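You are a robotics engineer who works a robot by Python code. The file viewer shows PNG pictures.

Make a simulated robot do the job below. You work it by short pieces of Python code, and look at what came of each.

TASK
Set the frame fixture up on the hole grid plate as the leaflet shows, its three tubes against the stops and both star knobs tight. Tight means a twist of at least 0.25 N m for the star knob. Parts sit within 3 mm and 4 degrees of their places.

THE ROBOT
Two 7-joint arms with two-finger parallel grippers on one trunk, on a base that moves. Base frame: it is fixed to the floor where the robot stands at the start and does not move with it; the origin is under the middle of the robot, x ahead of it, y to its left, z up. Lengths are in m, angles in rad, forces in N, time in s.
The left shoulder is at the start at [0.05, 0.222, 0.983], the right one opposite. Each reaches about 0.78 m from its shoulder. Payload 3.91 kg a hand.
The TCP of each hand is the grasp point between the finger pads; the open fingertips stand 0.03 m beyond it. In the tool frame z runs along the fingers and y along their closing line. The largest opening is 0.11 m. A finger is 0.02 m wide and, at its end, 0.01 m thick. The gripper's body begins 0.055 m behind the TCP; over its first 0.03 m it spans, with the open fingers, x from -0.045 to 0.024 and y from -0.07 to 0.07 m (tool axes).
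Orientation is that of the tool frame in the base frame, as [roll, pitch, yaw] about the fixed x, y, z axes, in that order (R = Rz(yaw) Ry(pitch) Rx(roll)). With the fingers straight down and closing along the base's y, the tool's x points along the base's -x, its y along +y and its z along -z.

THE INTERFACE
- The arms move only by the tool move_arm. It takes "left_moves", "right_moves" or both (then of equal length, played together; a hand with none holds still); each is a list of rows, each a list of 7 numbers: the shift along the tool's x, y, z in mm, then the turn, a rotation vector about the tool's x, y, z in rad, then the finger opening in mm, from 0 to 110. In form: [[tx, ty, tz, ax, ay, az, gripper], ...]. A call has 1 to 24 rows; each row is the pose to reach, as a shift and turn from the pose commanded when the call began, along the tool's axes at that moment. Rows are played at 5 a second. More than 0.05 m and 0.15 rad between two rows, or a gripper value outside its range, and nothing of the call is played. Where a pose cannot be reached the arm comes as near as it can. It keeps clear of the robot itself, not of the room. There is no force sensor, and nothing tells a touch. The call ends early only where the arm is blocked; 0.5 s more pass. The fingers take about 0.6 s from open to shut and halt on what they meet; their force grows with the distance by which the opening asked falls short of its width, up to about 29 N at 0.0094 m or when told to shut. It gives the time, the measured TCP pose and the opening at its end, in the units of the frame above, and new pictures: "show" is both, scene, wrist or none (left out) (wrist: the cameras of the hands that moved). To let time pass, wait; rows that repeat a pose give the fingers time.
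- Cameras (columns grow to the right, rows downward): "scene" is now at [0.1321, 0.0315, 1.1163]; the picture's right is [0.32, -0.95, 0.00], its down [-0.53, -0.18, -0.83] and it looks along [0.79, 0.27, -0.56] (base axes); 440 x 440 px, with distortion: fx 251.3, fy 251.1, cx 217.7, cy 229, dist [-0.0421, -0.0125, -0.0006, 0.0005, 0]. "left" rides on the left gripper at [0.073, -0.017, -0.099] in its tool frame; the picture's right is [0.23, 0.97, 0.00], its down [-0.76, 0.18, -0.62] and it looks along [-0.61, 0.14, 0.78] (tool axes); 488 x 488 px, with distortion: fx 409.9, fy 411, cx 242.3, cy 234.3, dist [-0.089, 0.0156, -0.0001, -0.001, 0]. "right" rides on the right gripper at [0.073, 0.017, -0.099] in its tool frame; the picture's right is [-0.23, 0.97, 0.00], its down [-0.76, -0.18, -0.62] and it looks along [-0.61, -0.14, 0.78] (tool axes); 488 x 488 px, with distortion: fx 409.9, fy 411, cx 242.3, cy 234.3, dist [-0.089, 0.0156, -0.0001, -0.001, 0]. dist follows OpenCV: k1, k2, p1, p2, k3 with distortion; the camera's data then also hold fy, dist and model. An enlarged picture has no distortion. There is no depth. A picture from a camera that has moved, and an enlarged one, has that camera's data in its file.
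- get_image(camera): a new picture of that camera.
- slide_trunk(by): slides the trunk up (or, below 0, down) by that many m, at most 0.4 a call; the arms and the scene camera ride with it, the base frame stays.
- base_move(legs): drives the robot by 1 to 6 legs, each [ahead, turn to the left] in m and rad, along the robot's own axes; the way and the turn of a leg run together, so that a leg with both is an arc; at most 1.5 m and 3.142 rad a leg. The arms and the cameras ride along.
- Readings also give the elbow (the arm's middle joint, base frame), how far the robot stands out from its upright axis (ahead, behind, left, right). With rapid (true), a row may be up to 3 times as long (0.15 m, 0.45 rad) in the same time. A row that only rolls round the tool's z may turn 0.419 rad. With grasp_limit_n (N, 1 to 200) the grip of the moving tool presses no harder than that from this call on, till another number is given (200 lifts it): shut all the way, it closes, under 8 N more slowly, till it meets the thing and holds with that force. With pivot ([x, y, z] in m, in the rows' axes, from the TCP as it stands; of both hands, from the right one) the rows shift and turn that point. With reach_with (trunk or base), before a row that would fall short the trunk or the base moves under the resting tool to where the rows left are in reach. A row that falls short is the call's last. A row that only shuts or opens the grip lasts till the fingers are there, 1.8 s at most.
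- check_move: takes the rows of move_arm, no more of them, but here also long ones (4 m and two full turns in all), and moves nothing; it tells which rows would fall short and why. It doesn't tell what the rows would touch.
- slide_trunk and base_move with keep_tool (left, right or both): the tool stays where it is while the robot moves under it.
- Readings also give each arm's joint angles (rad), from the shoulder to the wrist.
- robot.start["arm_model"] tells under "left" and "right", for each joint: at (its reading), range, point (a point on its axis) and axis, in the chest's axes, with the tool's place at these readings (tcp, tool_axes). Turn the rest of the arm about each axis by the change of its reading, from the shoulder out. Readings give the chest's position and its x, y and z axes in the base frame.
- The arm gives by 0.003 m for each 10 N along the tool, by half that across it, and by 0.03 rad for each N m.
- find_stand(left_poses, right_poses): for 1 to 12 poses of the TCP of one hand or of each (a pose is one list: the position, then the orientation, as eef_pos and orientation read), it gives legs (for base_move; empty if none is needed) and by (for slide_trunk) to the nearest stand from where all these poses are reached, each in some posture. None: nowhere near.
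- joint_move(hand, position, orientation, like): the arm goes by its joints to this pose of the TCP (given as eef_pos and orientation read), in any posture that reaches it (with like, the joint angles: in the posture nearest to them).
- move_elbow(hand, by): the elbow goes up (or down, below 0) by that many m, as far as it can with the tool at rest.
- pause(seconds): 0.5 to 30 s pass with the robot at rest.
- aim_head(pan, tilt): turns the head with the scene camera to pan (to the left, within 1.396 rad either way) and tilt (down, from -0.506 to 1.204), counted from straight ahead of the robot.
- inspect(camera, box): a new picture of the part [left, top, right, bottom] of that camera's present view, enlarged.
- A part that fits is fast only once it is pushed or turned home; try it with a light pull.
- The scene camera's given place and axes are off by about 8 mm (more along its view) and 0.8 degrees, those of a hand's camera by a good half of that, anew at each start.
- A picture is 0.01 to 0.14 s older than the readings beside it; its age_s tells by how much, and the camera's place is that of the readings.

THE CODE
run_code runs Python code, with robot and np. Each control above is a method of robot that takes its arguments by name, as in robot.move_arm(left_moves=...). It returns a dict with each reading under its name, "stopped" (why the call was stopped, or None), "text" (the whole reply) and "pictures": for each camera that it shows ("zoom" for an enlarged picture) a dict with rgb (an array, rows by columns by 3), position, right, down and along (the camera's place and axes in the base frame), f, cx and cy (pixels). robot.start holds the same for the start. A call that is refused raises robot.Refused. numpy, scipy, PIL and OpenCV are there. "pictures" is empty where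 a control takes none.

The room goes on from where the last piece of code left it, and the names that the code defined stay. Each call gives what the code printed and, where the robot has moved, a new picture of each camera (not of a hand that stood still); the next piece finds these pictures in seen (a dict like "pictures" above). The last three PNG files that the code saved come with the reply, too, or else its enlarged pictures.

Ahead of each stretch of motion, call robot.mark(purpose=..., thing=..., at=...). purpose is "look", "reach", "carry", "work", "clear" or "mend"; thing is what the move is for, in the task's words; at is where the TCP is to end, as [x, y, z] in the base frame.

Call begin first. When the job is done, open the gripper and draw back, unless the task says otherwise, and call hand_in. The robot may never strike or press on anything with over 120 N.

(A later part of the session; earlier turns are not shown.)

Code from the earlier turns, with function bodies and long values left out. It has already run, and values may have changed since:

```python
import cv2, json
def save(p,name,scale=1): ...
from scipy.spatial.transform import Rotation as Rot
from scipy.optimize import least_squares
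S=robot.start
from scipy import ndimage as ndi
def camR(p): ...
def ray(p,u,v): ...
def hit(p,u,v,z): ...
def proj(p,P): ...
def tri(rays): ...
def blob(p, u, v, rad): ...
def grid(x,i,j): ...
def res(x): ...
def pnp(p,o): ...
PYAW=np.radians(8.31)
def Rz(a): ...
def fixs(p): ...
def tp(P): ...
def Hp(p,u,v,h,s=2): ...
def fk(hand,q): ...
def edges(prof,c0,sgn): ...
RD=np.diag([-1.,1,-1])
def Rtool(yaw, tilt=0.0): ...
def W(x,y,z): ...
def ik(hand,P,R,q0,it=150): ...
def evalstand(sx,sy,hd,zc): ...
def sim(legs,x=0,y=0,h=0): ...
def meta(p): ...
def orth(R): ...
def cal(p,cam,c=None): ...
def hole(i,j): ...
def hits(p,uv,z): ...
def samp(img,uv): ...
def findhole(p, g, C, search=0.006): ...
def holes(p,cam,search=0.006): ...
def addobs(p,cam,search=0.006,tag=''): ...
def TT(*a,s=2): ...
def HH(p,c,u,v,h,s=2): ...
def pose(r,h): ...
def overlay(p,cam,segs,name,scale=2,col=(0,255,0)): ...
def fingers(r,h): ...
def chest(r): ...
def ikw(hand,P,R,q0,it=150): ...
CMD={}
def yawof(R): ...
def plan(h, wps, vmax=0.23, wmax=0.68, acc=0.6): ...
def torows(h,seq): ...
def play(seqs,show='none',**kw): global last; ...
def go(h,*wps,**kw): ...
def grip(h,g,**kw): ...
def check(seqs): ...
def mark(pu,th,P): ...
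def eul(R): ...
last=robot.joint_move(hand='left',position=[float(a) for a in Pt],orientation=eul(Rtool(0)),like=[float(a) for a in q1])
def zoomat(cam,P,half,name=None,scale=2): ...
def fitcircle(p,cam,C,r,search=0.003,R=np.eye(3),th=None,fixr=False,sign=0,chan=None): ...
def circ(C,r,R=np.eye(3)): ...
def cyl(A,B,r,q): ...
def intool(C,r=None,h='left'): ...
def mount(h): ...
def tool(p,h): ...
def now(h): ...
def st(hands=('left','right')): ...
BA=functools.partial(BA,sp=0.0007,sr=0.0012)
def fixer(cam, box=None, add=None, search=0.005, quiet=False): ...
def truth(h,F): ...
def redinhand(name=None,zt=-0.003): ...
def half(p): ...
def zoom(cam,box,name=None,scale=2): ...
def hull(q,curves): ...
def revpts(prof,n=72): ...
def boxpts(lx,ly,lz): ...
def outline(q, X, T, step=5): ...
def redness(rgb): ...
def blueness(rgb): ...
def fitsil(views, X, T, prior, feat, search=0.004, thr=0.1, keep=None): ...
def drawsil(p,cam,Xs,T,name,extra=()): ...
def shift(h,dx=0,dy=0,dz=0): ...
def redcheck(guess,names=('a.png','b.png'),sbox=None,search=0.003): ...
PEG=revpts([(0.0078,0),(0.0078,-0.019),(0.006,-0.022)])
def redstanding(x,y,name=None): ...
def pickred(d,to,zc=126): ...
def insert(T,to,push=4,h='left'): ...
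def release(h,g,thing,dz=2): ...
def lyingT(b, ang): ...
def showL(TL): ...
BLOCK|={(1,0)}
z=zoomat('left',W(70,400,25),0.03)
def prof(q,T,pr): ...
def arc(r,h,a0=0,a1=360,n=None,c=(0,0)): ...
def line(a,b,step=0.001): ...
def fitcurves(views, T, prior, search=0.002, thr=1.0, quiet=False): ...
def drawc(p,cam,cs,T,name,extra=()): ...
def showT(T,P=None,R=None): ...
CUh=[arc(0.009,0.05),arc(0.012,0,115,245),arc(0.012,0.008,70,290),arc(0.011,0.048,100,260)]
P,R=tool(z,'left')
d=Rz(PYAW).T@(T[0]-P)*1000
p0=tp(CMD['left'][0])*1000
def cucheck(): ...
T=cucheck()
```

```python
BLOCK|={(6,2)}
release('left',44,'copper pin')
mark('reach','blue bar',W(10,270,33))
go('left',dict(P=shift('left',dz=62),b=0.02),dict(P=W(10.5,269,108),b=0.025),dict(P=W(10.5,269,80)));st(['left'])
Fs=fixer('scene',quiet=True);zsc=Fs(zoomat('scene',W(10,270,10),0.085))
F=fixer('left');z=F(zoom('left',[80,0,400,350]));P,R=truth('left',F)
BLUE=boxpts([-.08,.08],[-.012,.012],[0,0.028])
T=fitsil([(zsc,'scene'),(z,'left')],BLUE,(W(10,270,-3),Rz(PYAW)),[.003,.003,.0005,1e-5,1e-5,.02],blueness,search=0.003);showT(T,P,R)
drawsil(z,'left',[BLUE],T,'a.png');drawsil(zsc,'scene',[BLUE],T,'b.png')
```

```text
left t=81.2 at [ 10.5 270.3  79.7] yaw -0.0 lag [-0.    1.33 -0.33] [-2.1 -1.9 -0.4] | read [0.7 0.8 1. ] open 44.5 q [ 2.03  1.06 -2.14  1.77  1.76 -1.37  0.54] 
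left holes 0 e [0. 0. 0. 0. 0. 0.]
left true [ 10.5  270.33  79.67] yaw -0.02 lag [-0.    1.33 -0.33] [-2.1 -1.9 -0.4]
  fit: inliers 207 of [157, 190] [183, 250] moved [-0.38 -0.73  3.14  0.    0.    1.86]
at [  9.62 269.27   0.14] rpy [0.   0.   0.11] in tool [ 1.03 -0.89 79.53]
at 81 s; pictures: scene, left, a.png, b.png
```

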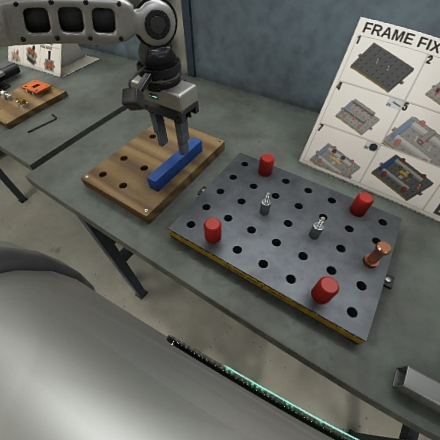

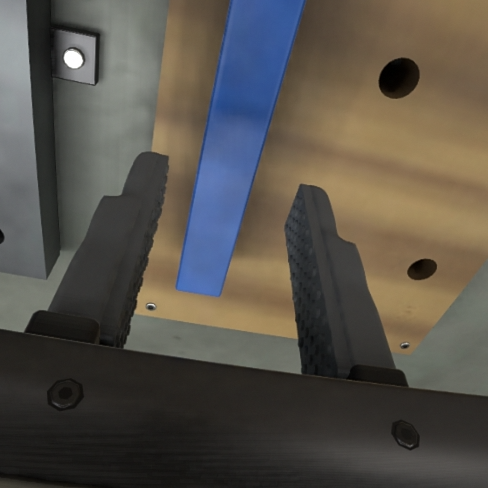

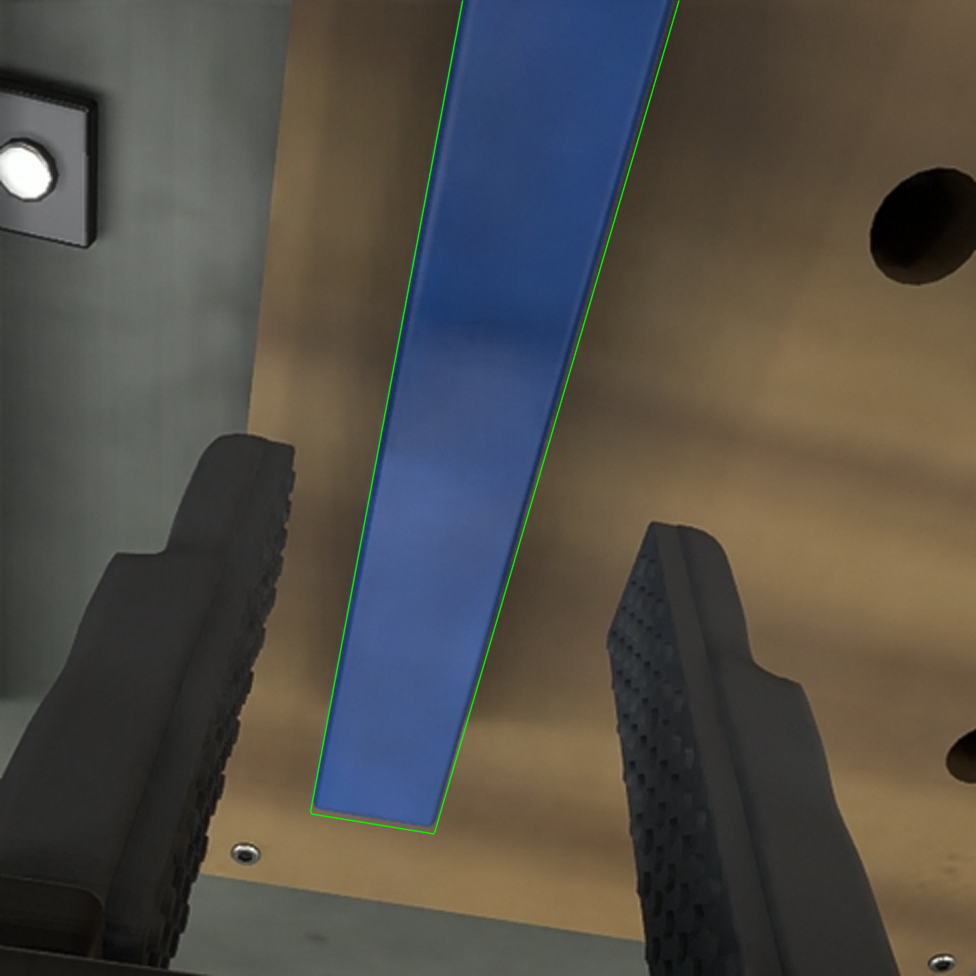

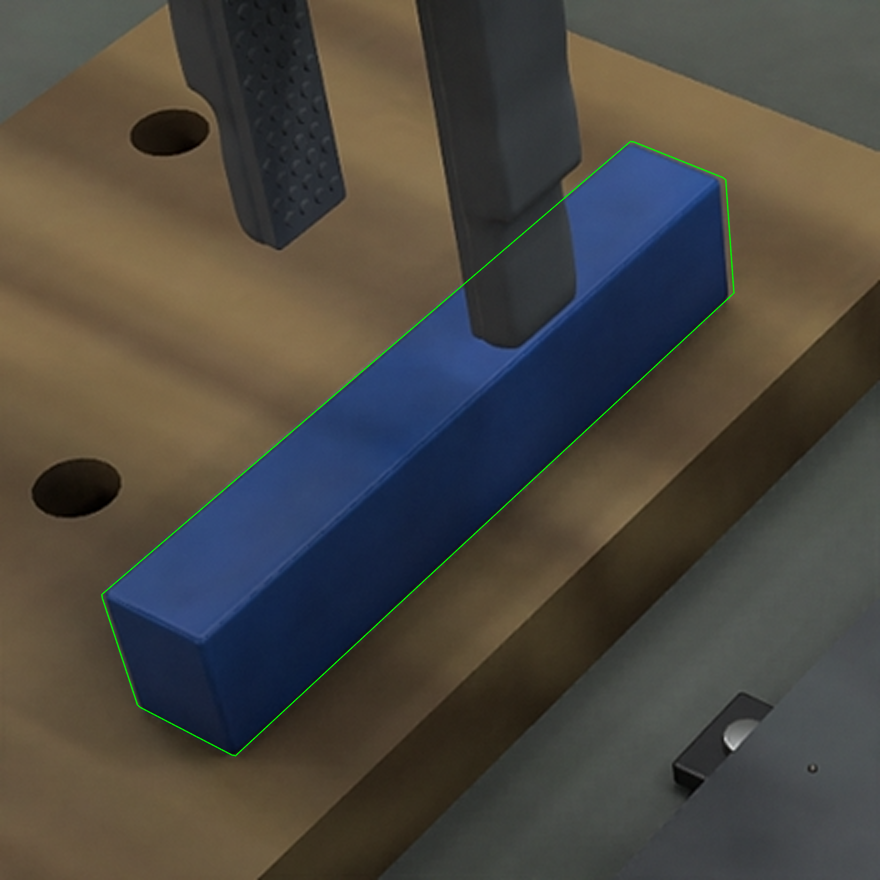

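```python
def cbox(lx,ly,lz,c):
    ins=lambda l:[l[0]+c,l[1]-c]
    return np.vstack([boxpts(lx,ins(ly),ins(lz)),boxpts(ins(lx),ly,ins(lz)),boxpts(ins(lx),ins(ly),lz)])
BLUE=cbox([-.08,.08],[-.012,.012],[0,0.030],0.001)
T=fitsil([(zsc,'scene'),(z,'left')],BLUE,(W(10,270,-3),Rz(PYAW)),[.003,.003,.0005,1e-5,1e-5,.02],blueness,search=0.003);showT(T,P,R)
d=Rz(PYAW).T@(T[0]-P)*1000;print(d)
assert abs(tp(T[0])[2]+0.003)<0.0015 and np.abs(d[:2]).max()<2
go('left',dict(P=shift('left',d[0],d[1],d[2]+35),v=0.12))
grip('left',0);print('opening',last['left_opening']);assert 0.022<last['left_opening']<0.0255
mark('carry','blue bar',W(0,150,35))
p0=tp(CMD['left'][0])*1000
go('left',dict(P=shift('left',dz=29),v=0.03),dict(P=W(p0[0],p0[1],88),b=0.015),dict(P=W(0,148.7,88),b=0.015),dict(P=W(0,148.7,72)),vmax=0.15,acc=0.4);st(['left'])
def bluecheck(gz=0.035):
    F=fixer('left');P,R=truth('left',F);Fs=fixer('scene',quiet=True)
    z=F(zoom('left',[60,0,420,360]));zsc=Fs(zoomat('scene',P+[0,0,-0.035],0.09))
    T=fitsil([(zsc,'scene'),(z,'left')],BLUE,(P+R@[0,0,gz],R@RD.T),[.003,.001,.002,.003,.03,.003],blueness,search=0.003);showT(T,P,R)
    Xs=[BLUE,PEG+[0.05,0,0],PEG-[0.05,0,0]];ex=[circ(W(x,150,0),0.008) for x in(-50,50)]
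    drawsil(z,'left',Xs,T,'a.png',ex);drawsil(zsc,'scene',Xs,T,'b.png',ex);return T
T=bluecheck()
```

```text
fit: inliers 235 of [168, 188] [182, 248] moved [-0.48 -0.74  2.2   0.    0.    2.15]
at [  9.52 269.26  -0.8 ] rpy [0.   0.   0.12] in tool [ 1.14 -0.9  80.47]
[ -0.9811  -1.0674 -80.4663]
Traceback (most recent call last):
  File "code53", line 8, in <module>
    assert abs(tp(T[0])[2]+0.003)<0.0015 and np.abs(d[:2]).max()<2
           ^^^^^^^^^^^^^^^^^^^^^^^^^^^^^^^^^^^^^^^^^^^^^^^^^^^^^^^
AssertionError
at 81 s; pictures: none, as the robot has not moved
```

```python
for H in(0.028,0.030,0.032):
  for w,c_ in((0.012,0.0003),(0.012,0.001)):
    BLUE=cbox([-.08,.08],[-w,w],[0,H],c_);print(H,w,c_,end='')
    T=fitsil([(zsc,'scene')],BLUE,(W(10,270,-3),Rz(PYAW)),[.003,.003,1e-6,1e-5,1e-5,.02],blueness,search=0.003)
    T=fitsil([(z,'left')],BLUE,(W(10,270,-3),Rz(PYAW)),[.003,.003,1e-6,1e-5,1e-5,.02],blueness,search=0.003)
BLUE=cbox([-.08,.08],[-.012,.012],[0,0.030],0.0007)
T=fitsil([(zsc,'scene')],BLUE,(W(10,270,-3),Rz(PYAW)),[.003,.003,1e-6,1e-5,1e-5,.02],blueness,search=0.003);showT(T,P,R)
drawsil(z,'left',[BLUE],T,'a.png');drawsil(zsc,'scene',[BLUE],T,'b.png')
```

```text
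0.028 0.012 0.0003  fit: inliers 101 of [167] [180] moved [ 1.73  1.94  0.   -0.    0.    3.6 ]
  fit: inliers 194 of [195] [242] moved [ 1.69 -0.71 -0.    0.   -0.    2.64]
0.028 0.012 0.001  fit: inliers 98 of [102] [179] moved [ 0.98  1.28  0.   -0.   -0.    2.06]
  fit: inliers 193 of [193] [239] moved [ 2.38 -0.63  0.   -0.   -0.    2.38]
0.03 0.012 0.0003  fit: inliers 84 of [165] [182] moved [ 1.24  1.39 -0.    0.    0.   10.58]
  fit: inliers 186 of [197] [248] moved [-0.45 -0.92 -0.   -0.    0.    3.38]
0.03 0.012 0.001  fit: inliers 166 of [168] [181] moved [ 1.    1.27  0.    0.   -0.    1.57]
  fit: inliers 193 of [195] [245] moved [ 0.21 -0.84 -0.    0.    0.    3.31]
0.032 0.012 0.0003  fit: inliers 90 of [103] [184] moved [ 1.38  1.85 -0.   -0.    0.    2.81]
  fit: inliers 111 of [198] [254] moved [-2.59 -1.32 -0.   -0.    0.    3.88]
0.032 0.012 0.001  fit: inliers 100 of [104] [183] moved [0.97 1.28 0.   0.   0.   2.13]
  fit: inliers 129 of [198] [251] moved [-1.87 -1.18 -0.   -0.    0.    4.04]
  fit: inliers 126 of [167] [181] moved [ 1.07  1.33 -0.    0.    0.    4.76]
at [ 11.07 271.33  -3.  ] rpy [0.   0.   0.27] in tool [-0.41  1.18 82.67]
at 81 s; pictures: a.png, b.png
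```

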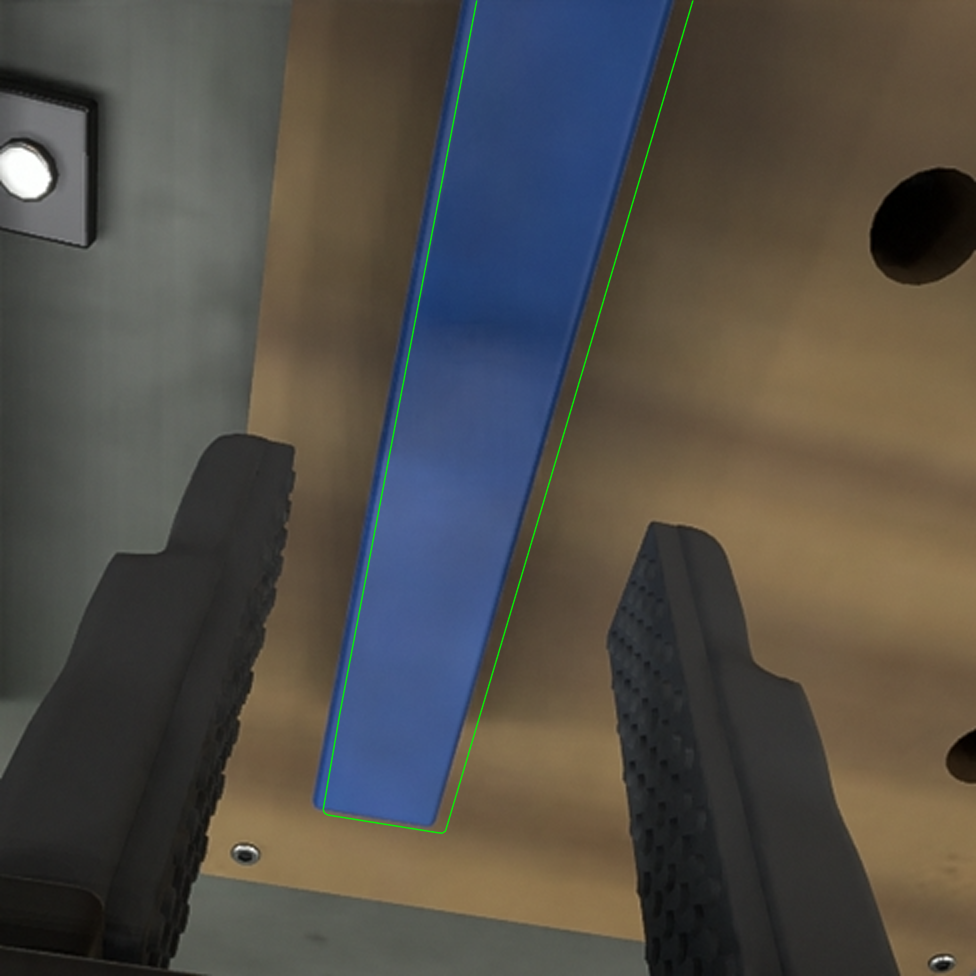

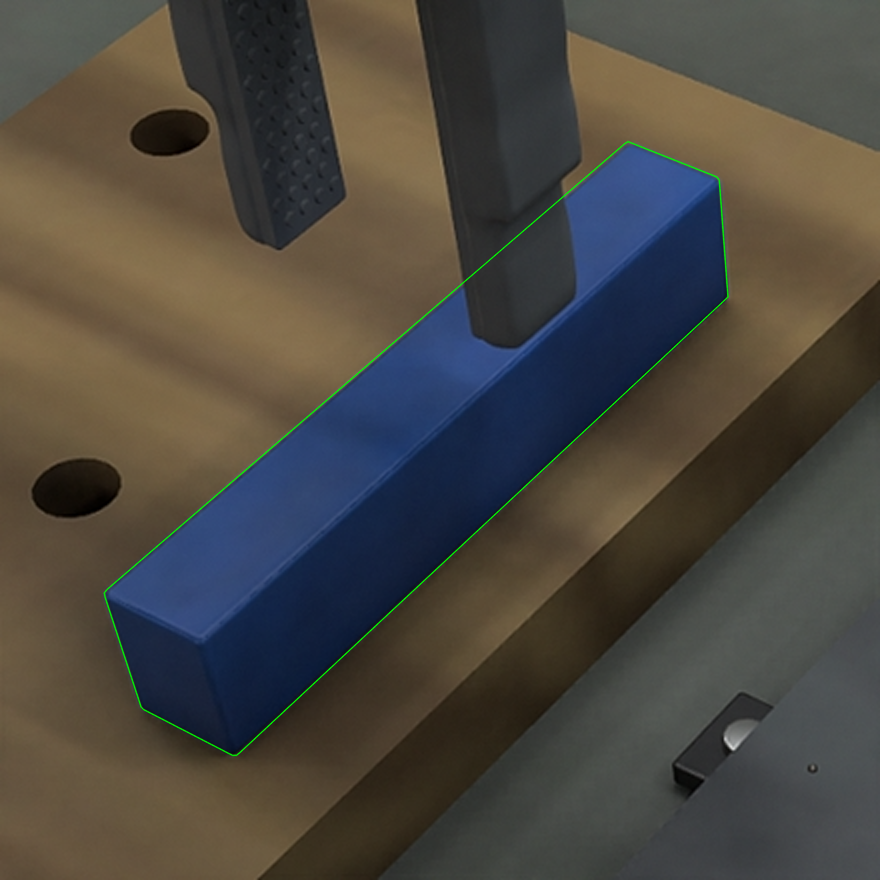

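```python
BLUE=cbox([-.08,.08],[-.012,.012],[0,0.030],0.001)
go('left',dict(P=shift('left',-0.6,-1.1,-81+35),R=Rtool(0.002),v=0.12))
grip('left',0);print('opening',last['left_opening']);assert 0.022<last['left_opening']<0.0255
mark('carry','blue bar',W(0,150,35))
p0=tp(CMD['left'][0])*1000
go('left',dict(P=shift('left',dz=29),v=0.03),dict(P=W(p0[0],p0[1],88),b=0.015),dict(P=W(0,148.7,88),R=Rtool(0),b=0.015),dict(P=W(0,148.7,72)),vmax=0.15,acc=0.4);st(['left'])
def bluecheck(gz=0.035):
    F=fixer('left');P,R=truth('left',F);Fs=fixer('scene',quiet=True)
    z=F(zoom('left',[60,0,420,360]));zsc=Fs(zoomat('scene',P+[0,0,-0.035],0.09))
    T=fitsil([(zsc,'scene'),(z,'left')],BLUE,(P+R@[0,0,gz],R@RD.T),[.003,.001,.002,.003,.03,.003],blueness,search=0.003);showT(T,P,R)
    Xs=[BLUE,PEG+[0.05,0,0],PEG-[0.05,0,0]];ex=[circ(W(x,150,0),0.008) for x in(-50,50)]
    drawsil(z,'left',Xs,T,'a.png',ex);drawsil(zsc,'scene',Xs,T,'b.png',ex);return T
T=bluecheck()
```

```text
opening 0.0241
left t=85.9 at [  2.  148.9  71.2] yaw -0.1 lag [ 2.05  0.21 -0.75] [-0.4  0.1 -1.3] | read [ 0.1  0.  -0.1] open 24.1 q [ 1.94  0.83 -2.04  1.92  1.74 -1.31  0.93] 
left holes 3 e [ 0.54 -1.25 -0.    0.59  0.38  0.12]
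left true [  0.91 149.25  70.43] yaw -0.07 lag [ 0.91  0.55 -1.57] [-0.2  0.8 -1.2]
  fit: inliers 202 of [123, 203] [168, 289] moved [0.56 0.12 0.31 3.96 4.42 5.68]
at [  1.44 149.36  35.73] rpy [0.22 0.3  0.26] in tool [-0.56  0.12 34.69]
at 86 s; pictures: scene, left, a.png, b.png
```

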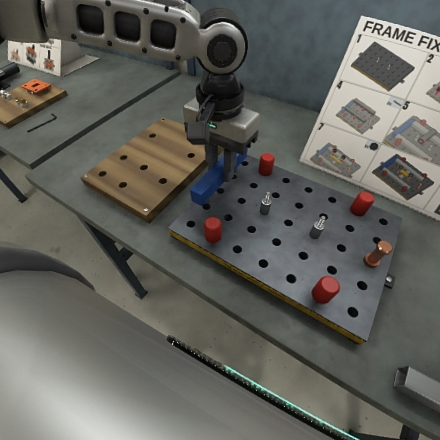

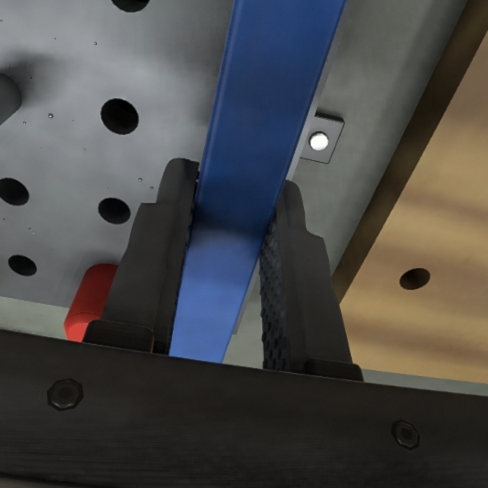

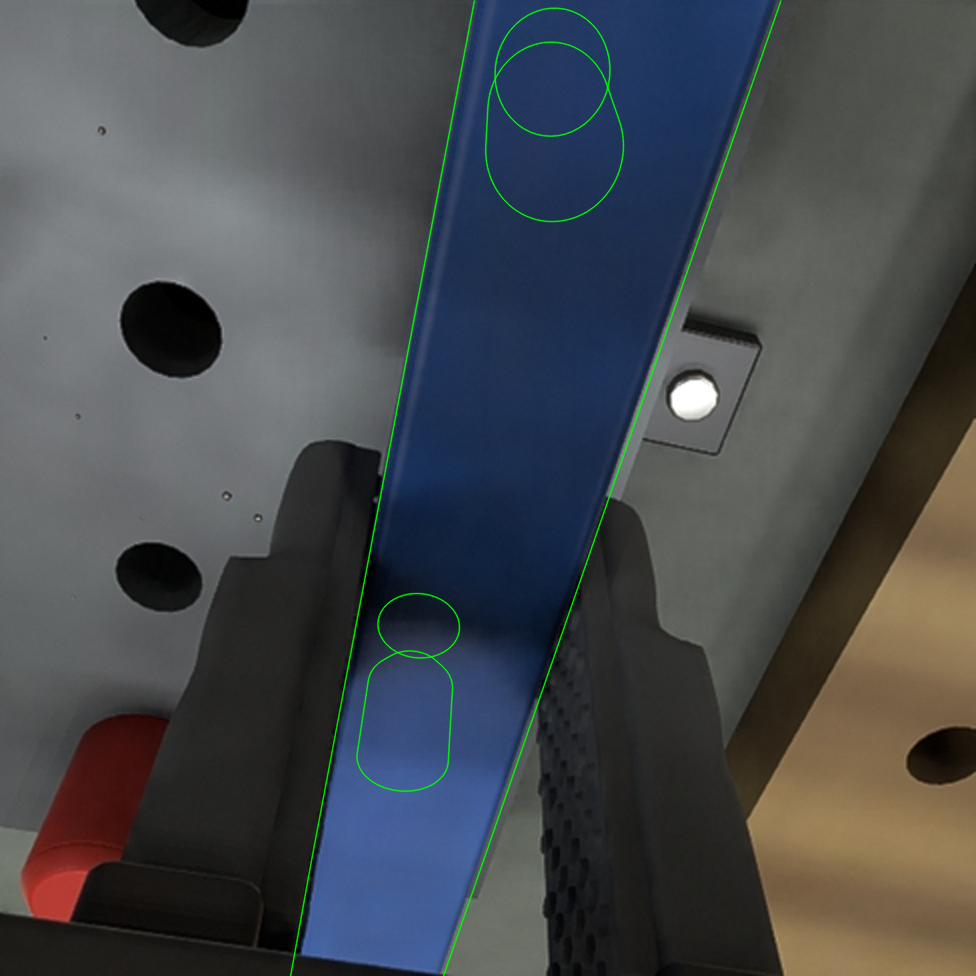

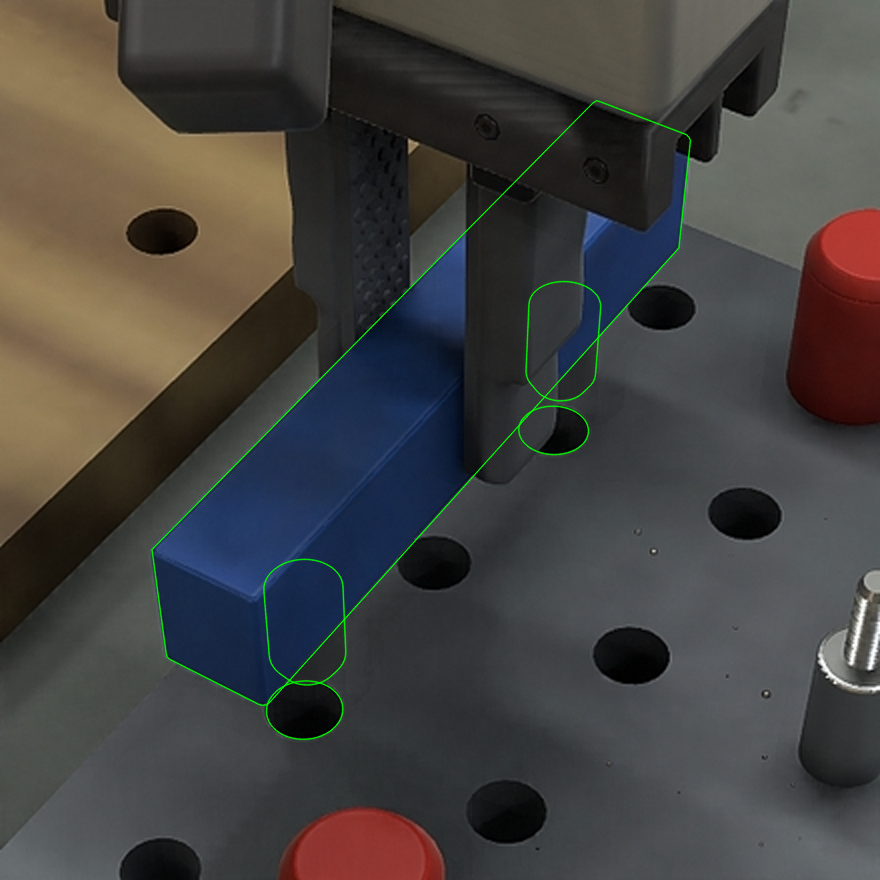

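```python
Fs=fixer('scene',quiet=True);zz=Fs(zoom('scene',[130,130,220,215]))
hs=[tp(fitcircle(zz,'scene',W(x,270,-2),0.009,search=0.003)[0])*1000 for x in(-40,60)];print(hs)
assert abs(hs[1][0]-hs[0][0]-100)<1.5 and abs((hs[1][0]+hs[0][0])/2-10)<1.5
b=tp(T[0])*1000;dx,dy=-b[0]+0.2,150-b[1];Rn=Rz(-0.003)@CMD['left'][1]
go('left',dict(P=shift('left',dx,dy,-(b[2]-26)),R=Rn,v=0.04),dict(P=shift('left',dx,dy,-(b[2]-15)),v=0.02),dict(P=shift('left',dx,dy,-b[2]-4),v=0.04))
T=bluecheck(0.0347)
```

```text
[array([-40.0744, 270.1165,  -2.    ]), array([ 60.0359, 270.1217,  -2.    ])]
left holes 2 e [ 0.62  1.06  0.51 -0.33  0.47 -0.24]
left true [ -0.17 150.53  34.88] yaw -0.12 lag [1.06 1.19 2.61] [1.  0.9 0.8]
  fit: inliers 212 of [120, 207] [171, 287] moved [ 0.77  0.16 -0.57  4.33  1.67  5.11]
at [  0.56 150.73  -0.39] rpy [0.31 0.15 0.17] in tool [-0.77  0.16 35.27]
at 88 s; pictures: scene, left, a.png, b.png
```

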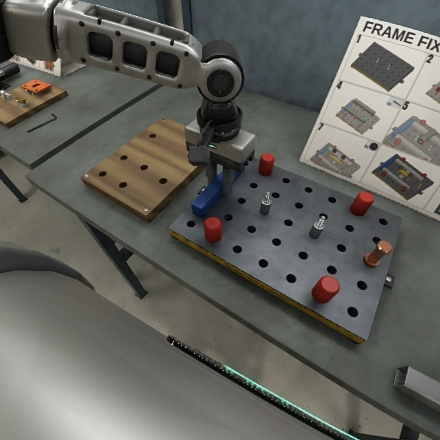

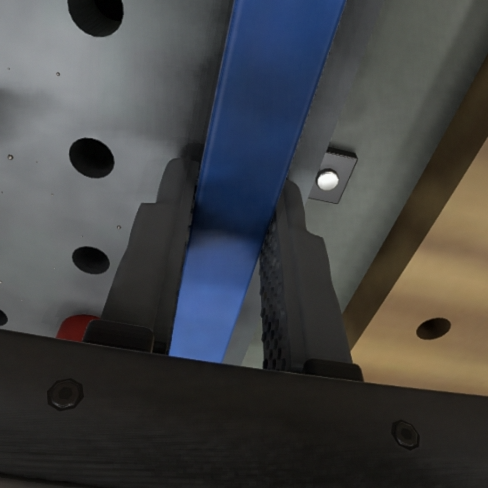

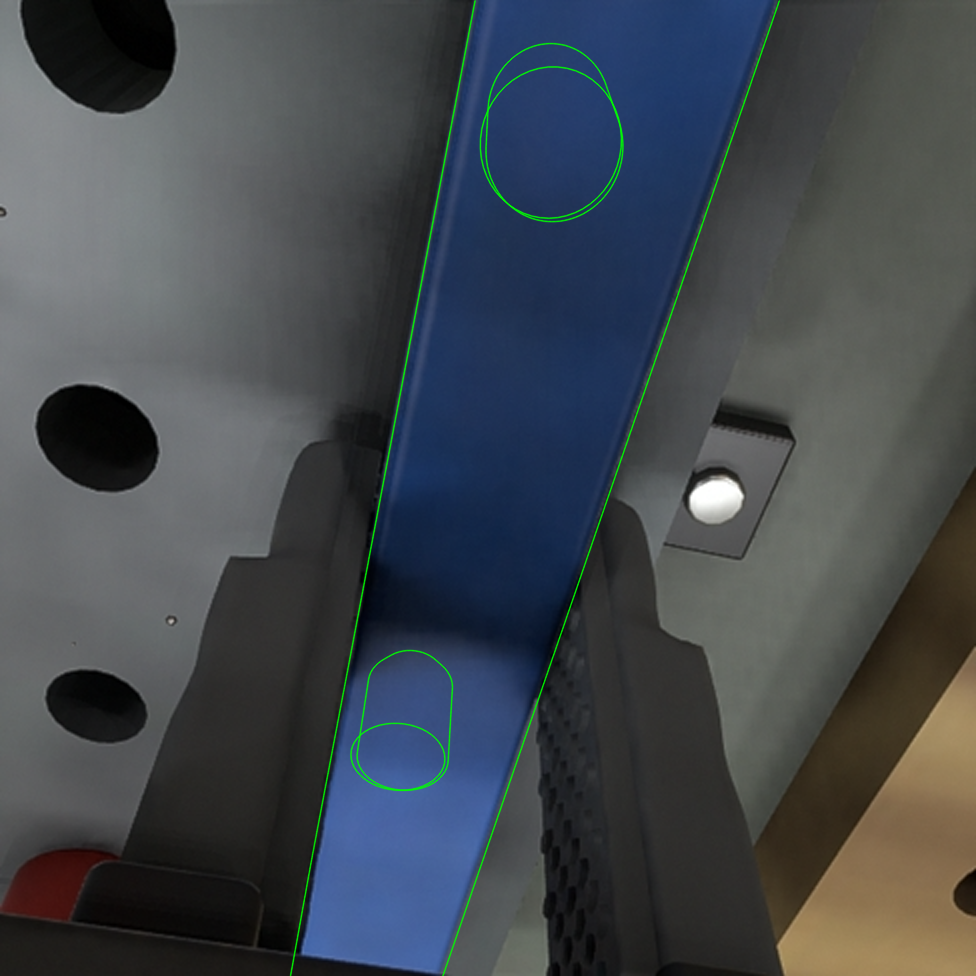

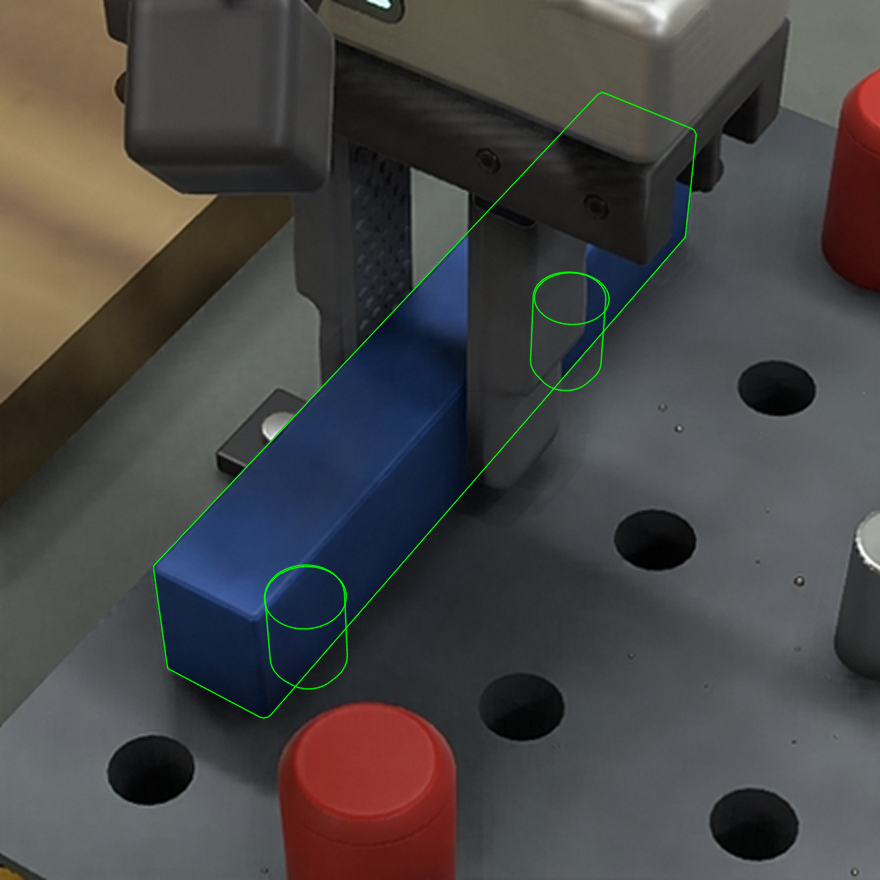

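```python
BLOCK|={(0,1),(0,2),(0,3)}
def headcam(pan,tilt):
    c,Rb=chest(last);Rh=Rb@Rz(pan)@Rot.from_euler('y',tilt).as_matrix()
    p0=dict(meta(S['pictures']['scene']));p0['position']=c+Rb@np.array([0.12,0.03*np.sin(pan)/0.48,0.11]);p0['along'],p0['right'],p0['down']=Rh[:,0],-Rh[:,1],-Rh[:,2];return p0
pts=[W(130,180,0),W(-130,180,0),W(-145,-560,-30),W(120,-560,0),W(360,-480,-14),W(-160,-300,-30),W(0,0,130)]
for pan,tilt in((-0.3,0.85),(-0.35,0.9),(-0.35,0.8)): print(pan,tilt,proj(headcam(pan,tilt),np.array(pts)).round().tolist())
release('left',50,'blue bar')
mark('clear','blue bar',W(-50,290,130))
go('left',dict(P=shift('left',dz=62),b=0.025),dict(P=W(-50,290,130)))
mark('look','tubes and hole grid plate',W(0,-250,0))
last=robot.aim_head(pan=-0.33,tilt=0.85)
save(last['pictures']['scene'],'a.png',2)
```

```text
-0.3 0.85 [[44.0, 224.0], [6.0, 356.0], [441.0, 278.0], [368.0, 179.0], [296.0, 139.0], [323.0, 318.0], [107.0, 209.0]]
-0.35 0.9 [[30.0, 219.0], [1.0, 353.0], [428.0, 257.0], [356.0, 162.0], [284.0, 123.0], [314.0, 300.0], [94.0, 201.0]]
-0.35 0.8 [[30.0, 244.0], [-7.0, 382.0], [430.0, 282.0], [353.0, 188.0], [282.0, 151.0], [317.0, 327.0], [95.0, 226.0]]
at 92 s; pictures: scene, left, a.png
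```

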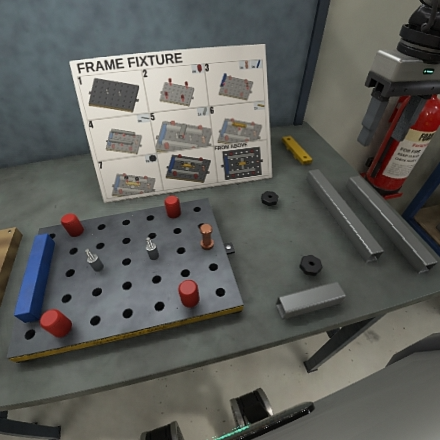

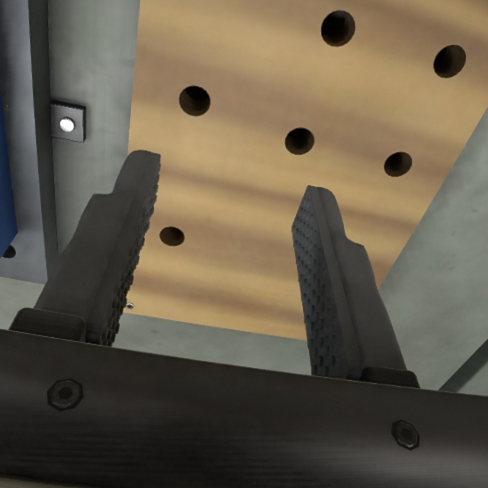

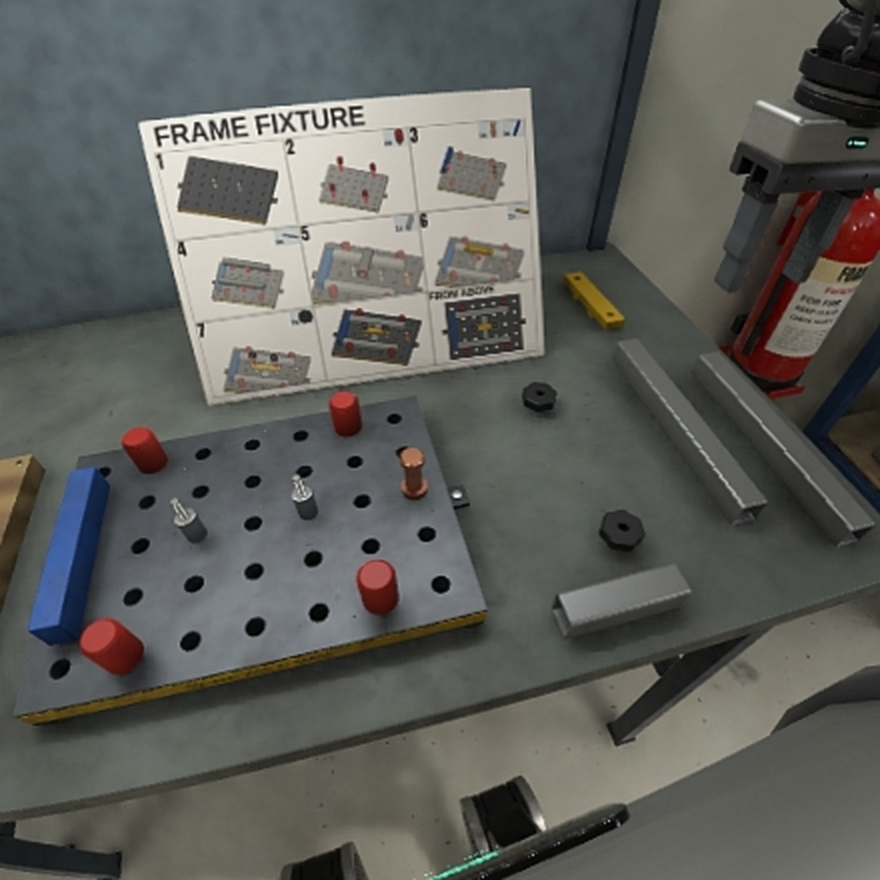

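```python
SB=[0,185,260,375]
_fixer=fixer
def fixer(cam,box=None,**k): return _fixer(cam,box=SB if (cam=='scene' and box is None) else box,**k)
Fs=fixer('scene',add='headR');BA()
Fs=fixer('scene')
def rsq(a=0.015,r=0.003,n=5):
    return np.vstack([np.c_[sx*(a-r)+r*np.cos(t),sy*(a-r)+r*np.sin(t)] for k,(sx,sy) in enumerate(((1,1),(-1,1),(-1,-1),(1,-1))) for t in[np.linspace(0,np.pi/2,n)+k*np.pi/2]])
def tubeX(L): s=rsq();return np.vstack([np.c_[e*L/2+0*s[:,0],s[:,0],s[:,1]+0.015] for e in(-1,1)])
def silcurves(p,cam,X,T,step=3):
    q=cal(p,cam);uv=proj(q,X@T[1].T+T[0]);ix=cv2.convexHull(uv.astype(np.float32),returnPoints=False)[:,0];out=[]
    for a,b in zip(ix,np.roll(ix,-1)):
        L=np.linalg.norm(uv[a]-uv[b])
        if L>3*step:
            w=1 if np.linalg.norm(X[a]-X[b])>0.05 else 3
            out.append(X[a]+(X[b]-X[a])*np.linspace(0.05,0.95,int(L/step*w))[:,None])
    return out
def fittube(views,L,T,prior,search=0.003):
    X=tubeX(L);T=fitcurves([(p,c,silcurves(p,c,X,T)) for p,c in views],T,prior,search=search);showT(T);return T
zt2=Fs(zoom('scene',[295,160,440,285]));zt3=Fs(zoom('scene',[265,245,355,330]))
FL=[.005,.005,1e-6,1e-6,1e-6,.03]
TA=fittube([(zt2,'scene')],0.26,(W(32,-461,-30),Rz(PYAW-0.015)),FL,0.004)
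TB=fittube([(zt2,'scene')],0.26,(W(-17,-546,-30),Rz(PYAW-0.022)),FL,0.004)
TS=fittube([(zt3,'scene')],0.108,(W(-148,-297,-30),Rz(PYAW+np.pi/2+0.02)),FL,0.004)
q=cal(zt2,'scene');M,_=outline(q,tubeX(.26),TB,2)
drawsil(zt2,'scene',[tubeX(.26)],TA,'a.png',[M@TB[1].T+TB[0]]);drawsil(zt3,'scene',[tubeX(.108)],TS,'b.png')
zoom('scene',[205,58,268,108],'c.png')
```

```text
scene holes 22 e [-0.48 -0.4   0.32  0.41 -0.23  0.24]
plate [0.6441 0.3537 0.8785] 8.471 sd [0.53 0.38 0.95 1.17] rms 0.25 FP [ 9.812   1.3176 29.5021]
left [ 4.5 -6.6  0.8  1.1 -1.4 -4.2] sd [0.3 0.4 1.  1.2 1.3 1.1]
right [-0.1  0.4  4.9 -3.3  0.4 -6.7] sd [0.4 0.5 1.  2.7 2.5 1.5]
scene [  0.2   1.5 -12.4  -5.1  -9.5   8.3] sd [0.6 0.6 1.  0.7 1.  1. ]
scene holes 22 e [-0.37 -0.21  0.18  0.26 -0.19  0.18]
  fit: inliers 143 of [303] moved [ 2.9   1.56 -0.   -0.    0.   -8.16]
at [  34.92 -459.49  -30.  ] rpy [-0.    0.   -1.33]
  fit: inliers 143 of [340] moved [ 2.13  1.7   0.    0.   -0.   -7.63]
at [ -14.83 -544.35  -30.  ] rpy [ 0.  -0.  -1.7]
  fit: inliers 199 of [406] moved [  2.27  -1.54  -0.    -0.     0.   -13.37]
at [-146.5 -294.7  -30. ] rpy [-0.    0.   90.38]
at 92 s; pictures: a.png, b.png, c.png
```

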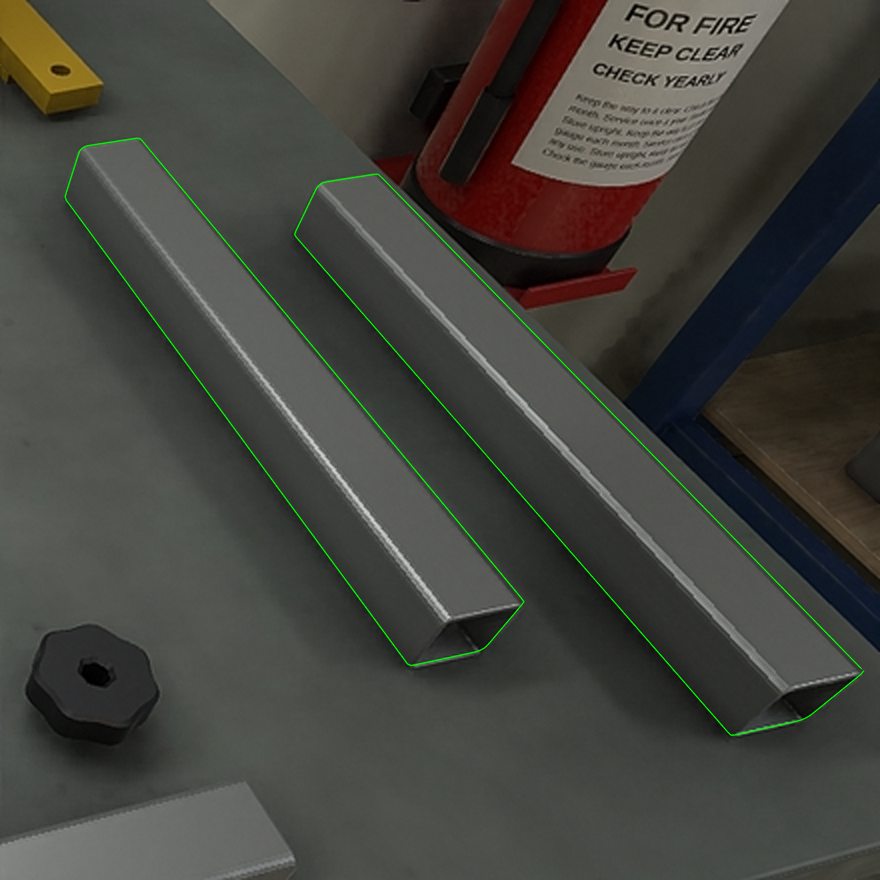

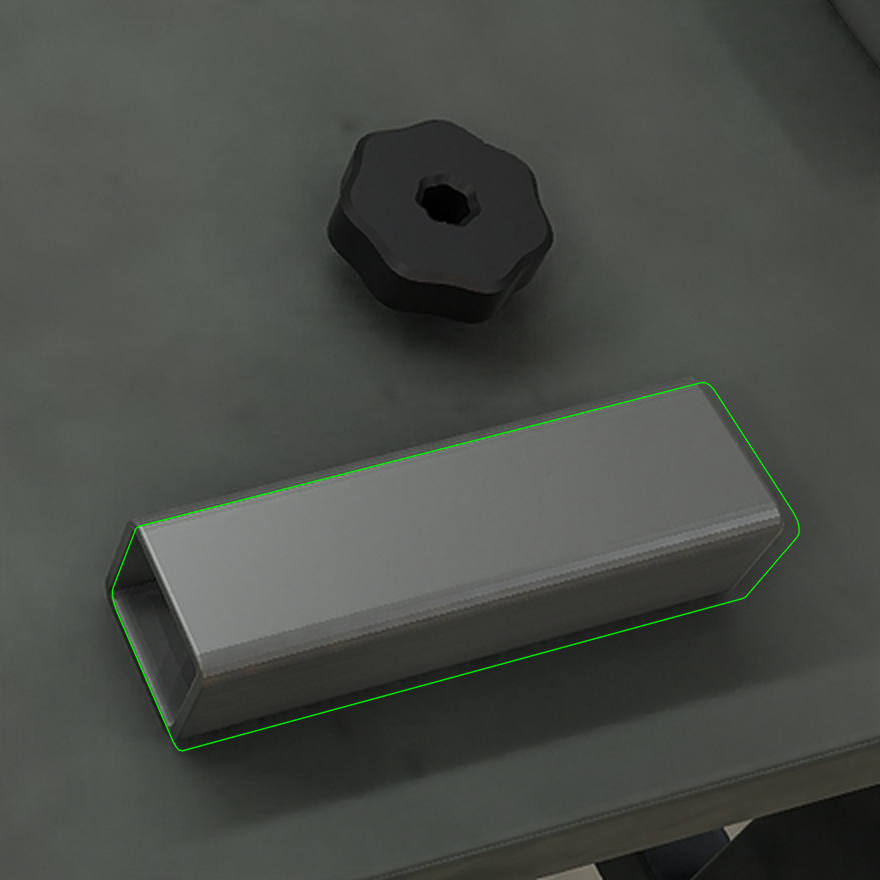

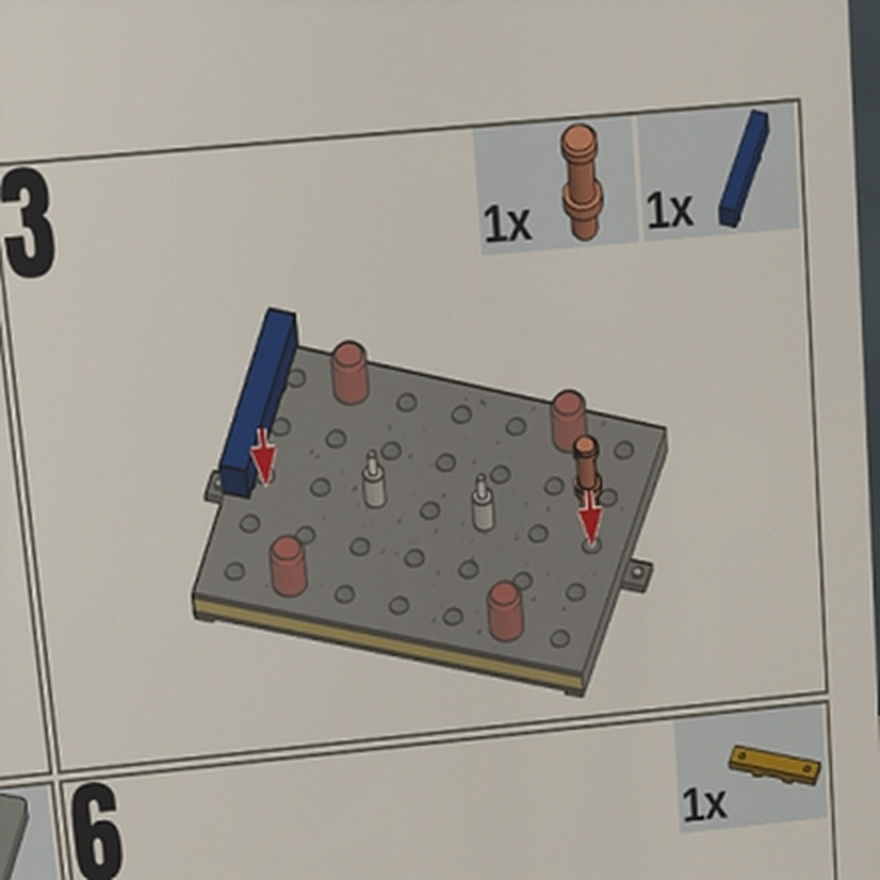

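```python
zr1=zoom('right',[60,0,420,330])
T_=fittube([(zr1,'right')],0.26,TA,FL,0.004);T_=fittube([(zr1,'right')],0.26,TB,FL,0.004)
mark('reach','long tube',W(35,-459.5,5))
go('right',dict(P=W(34,-460.5,55),R=Rtool(np.radians(-1.2)),g=54));st(['right'])
z=zoom('right',[100,0,380,350]);P,R=tool(z,'right')
T=fittube([(z,'right')],0.26,TA,[.003,.003,.002,1e-6,1e-6,.02],0.003);showT(T,P,R)
drawsil(z,'right',[tubeX(.26)],T,'a.png')
Fs=fixer('scene');zsc=Fs(zoomat('scene',P+[0,0,-0.04],0.06))
def fing(P,R,o): return [[P+R@np.array(v) for v in[(0.0098,s*(o/2+.0012),-0.02),(0.0098,s*(o/2+.0012),0.0296),(-0.0098,s*(o/2+.0012),0.0296),(-0.0098,s*(o/2+.0012),-0.02)]] for s in(1,-1)]
drawsil(zsc,'scene',[tubeX(.26)],TA,'b.png',fing(P,R,last['right_opening']))
```

```text
fit: inliers 166 of [474] moved [-1.51  1.08  0.   -0.   -0.    0.65]
at [  33.44 -458.37  -30.  ] rpy [-0.    0.   -1.29]
  fit: inliers 145 of [601] moved [-1.04  1.38 -0.   -0.    0.    0.17]
at [ -15.83 -542.94  -30.  ] rpy [-0.   -0.   -1.69]
right t=92.9 at [  32.4 -461.9   53.7] yaw -1.2 lag [-1.55 -1.37 -1.26] [-1.5  0.3 -0.2] | read [-1.4 -0.3  0.5] open 53.8 q [ 1.67  1.36 -1.75  1.8  -1.57  1.48 -2.6 ] 
  fit: inliers 211 of [921] moved [ 8.45 -0.02 -3.22  0.   -0.   13.72]
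at [  43.38 -459.7   -33.22] rpy [-0.   -0.   -0.54]
at [  43.38 -459.7   -33.22] rpy [-0.   -0.   -0.54] in tool [-10.9    2.53  86.96]
scene holes 22 e [-0.33 -0.23  0.18  0.26 -0.14  0.22]
at 93 s; pictures: scene, right, a.png, b.png
```

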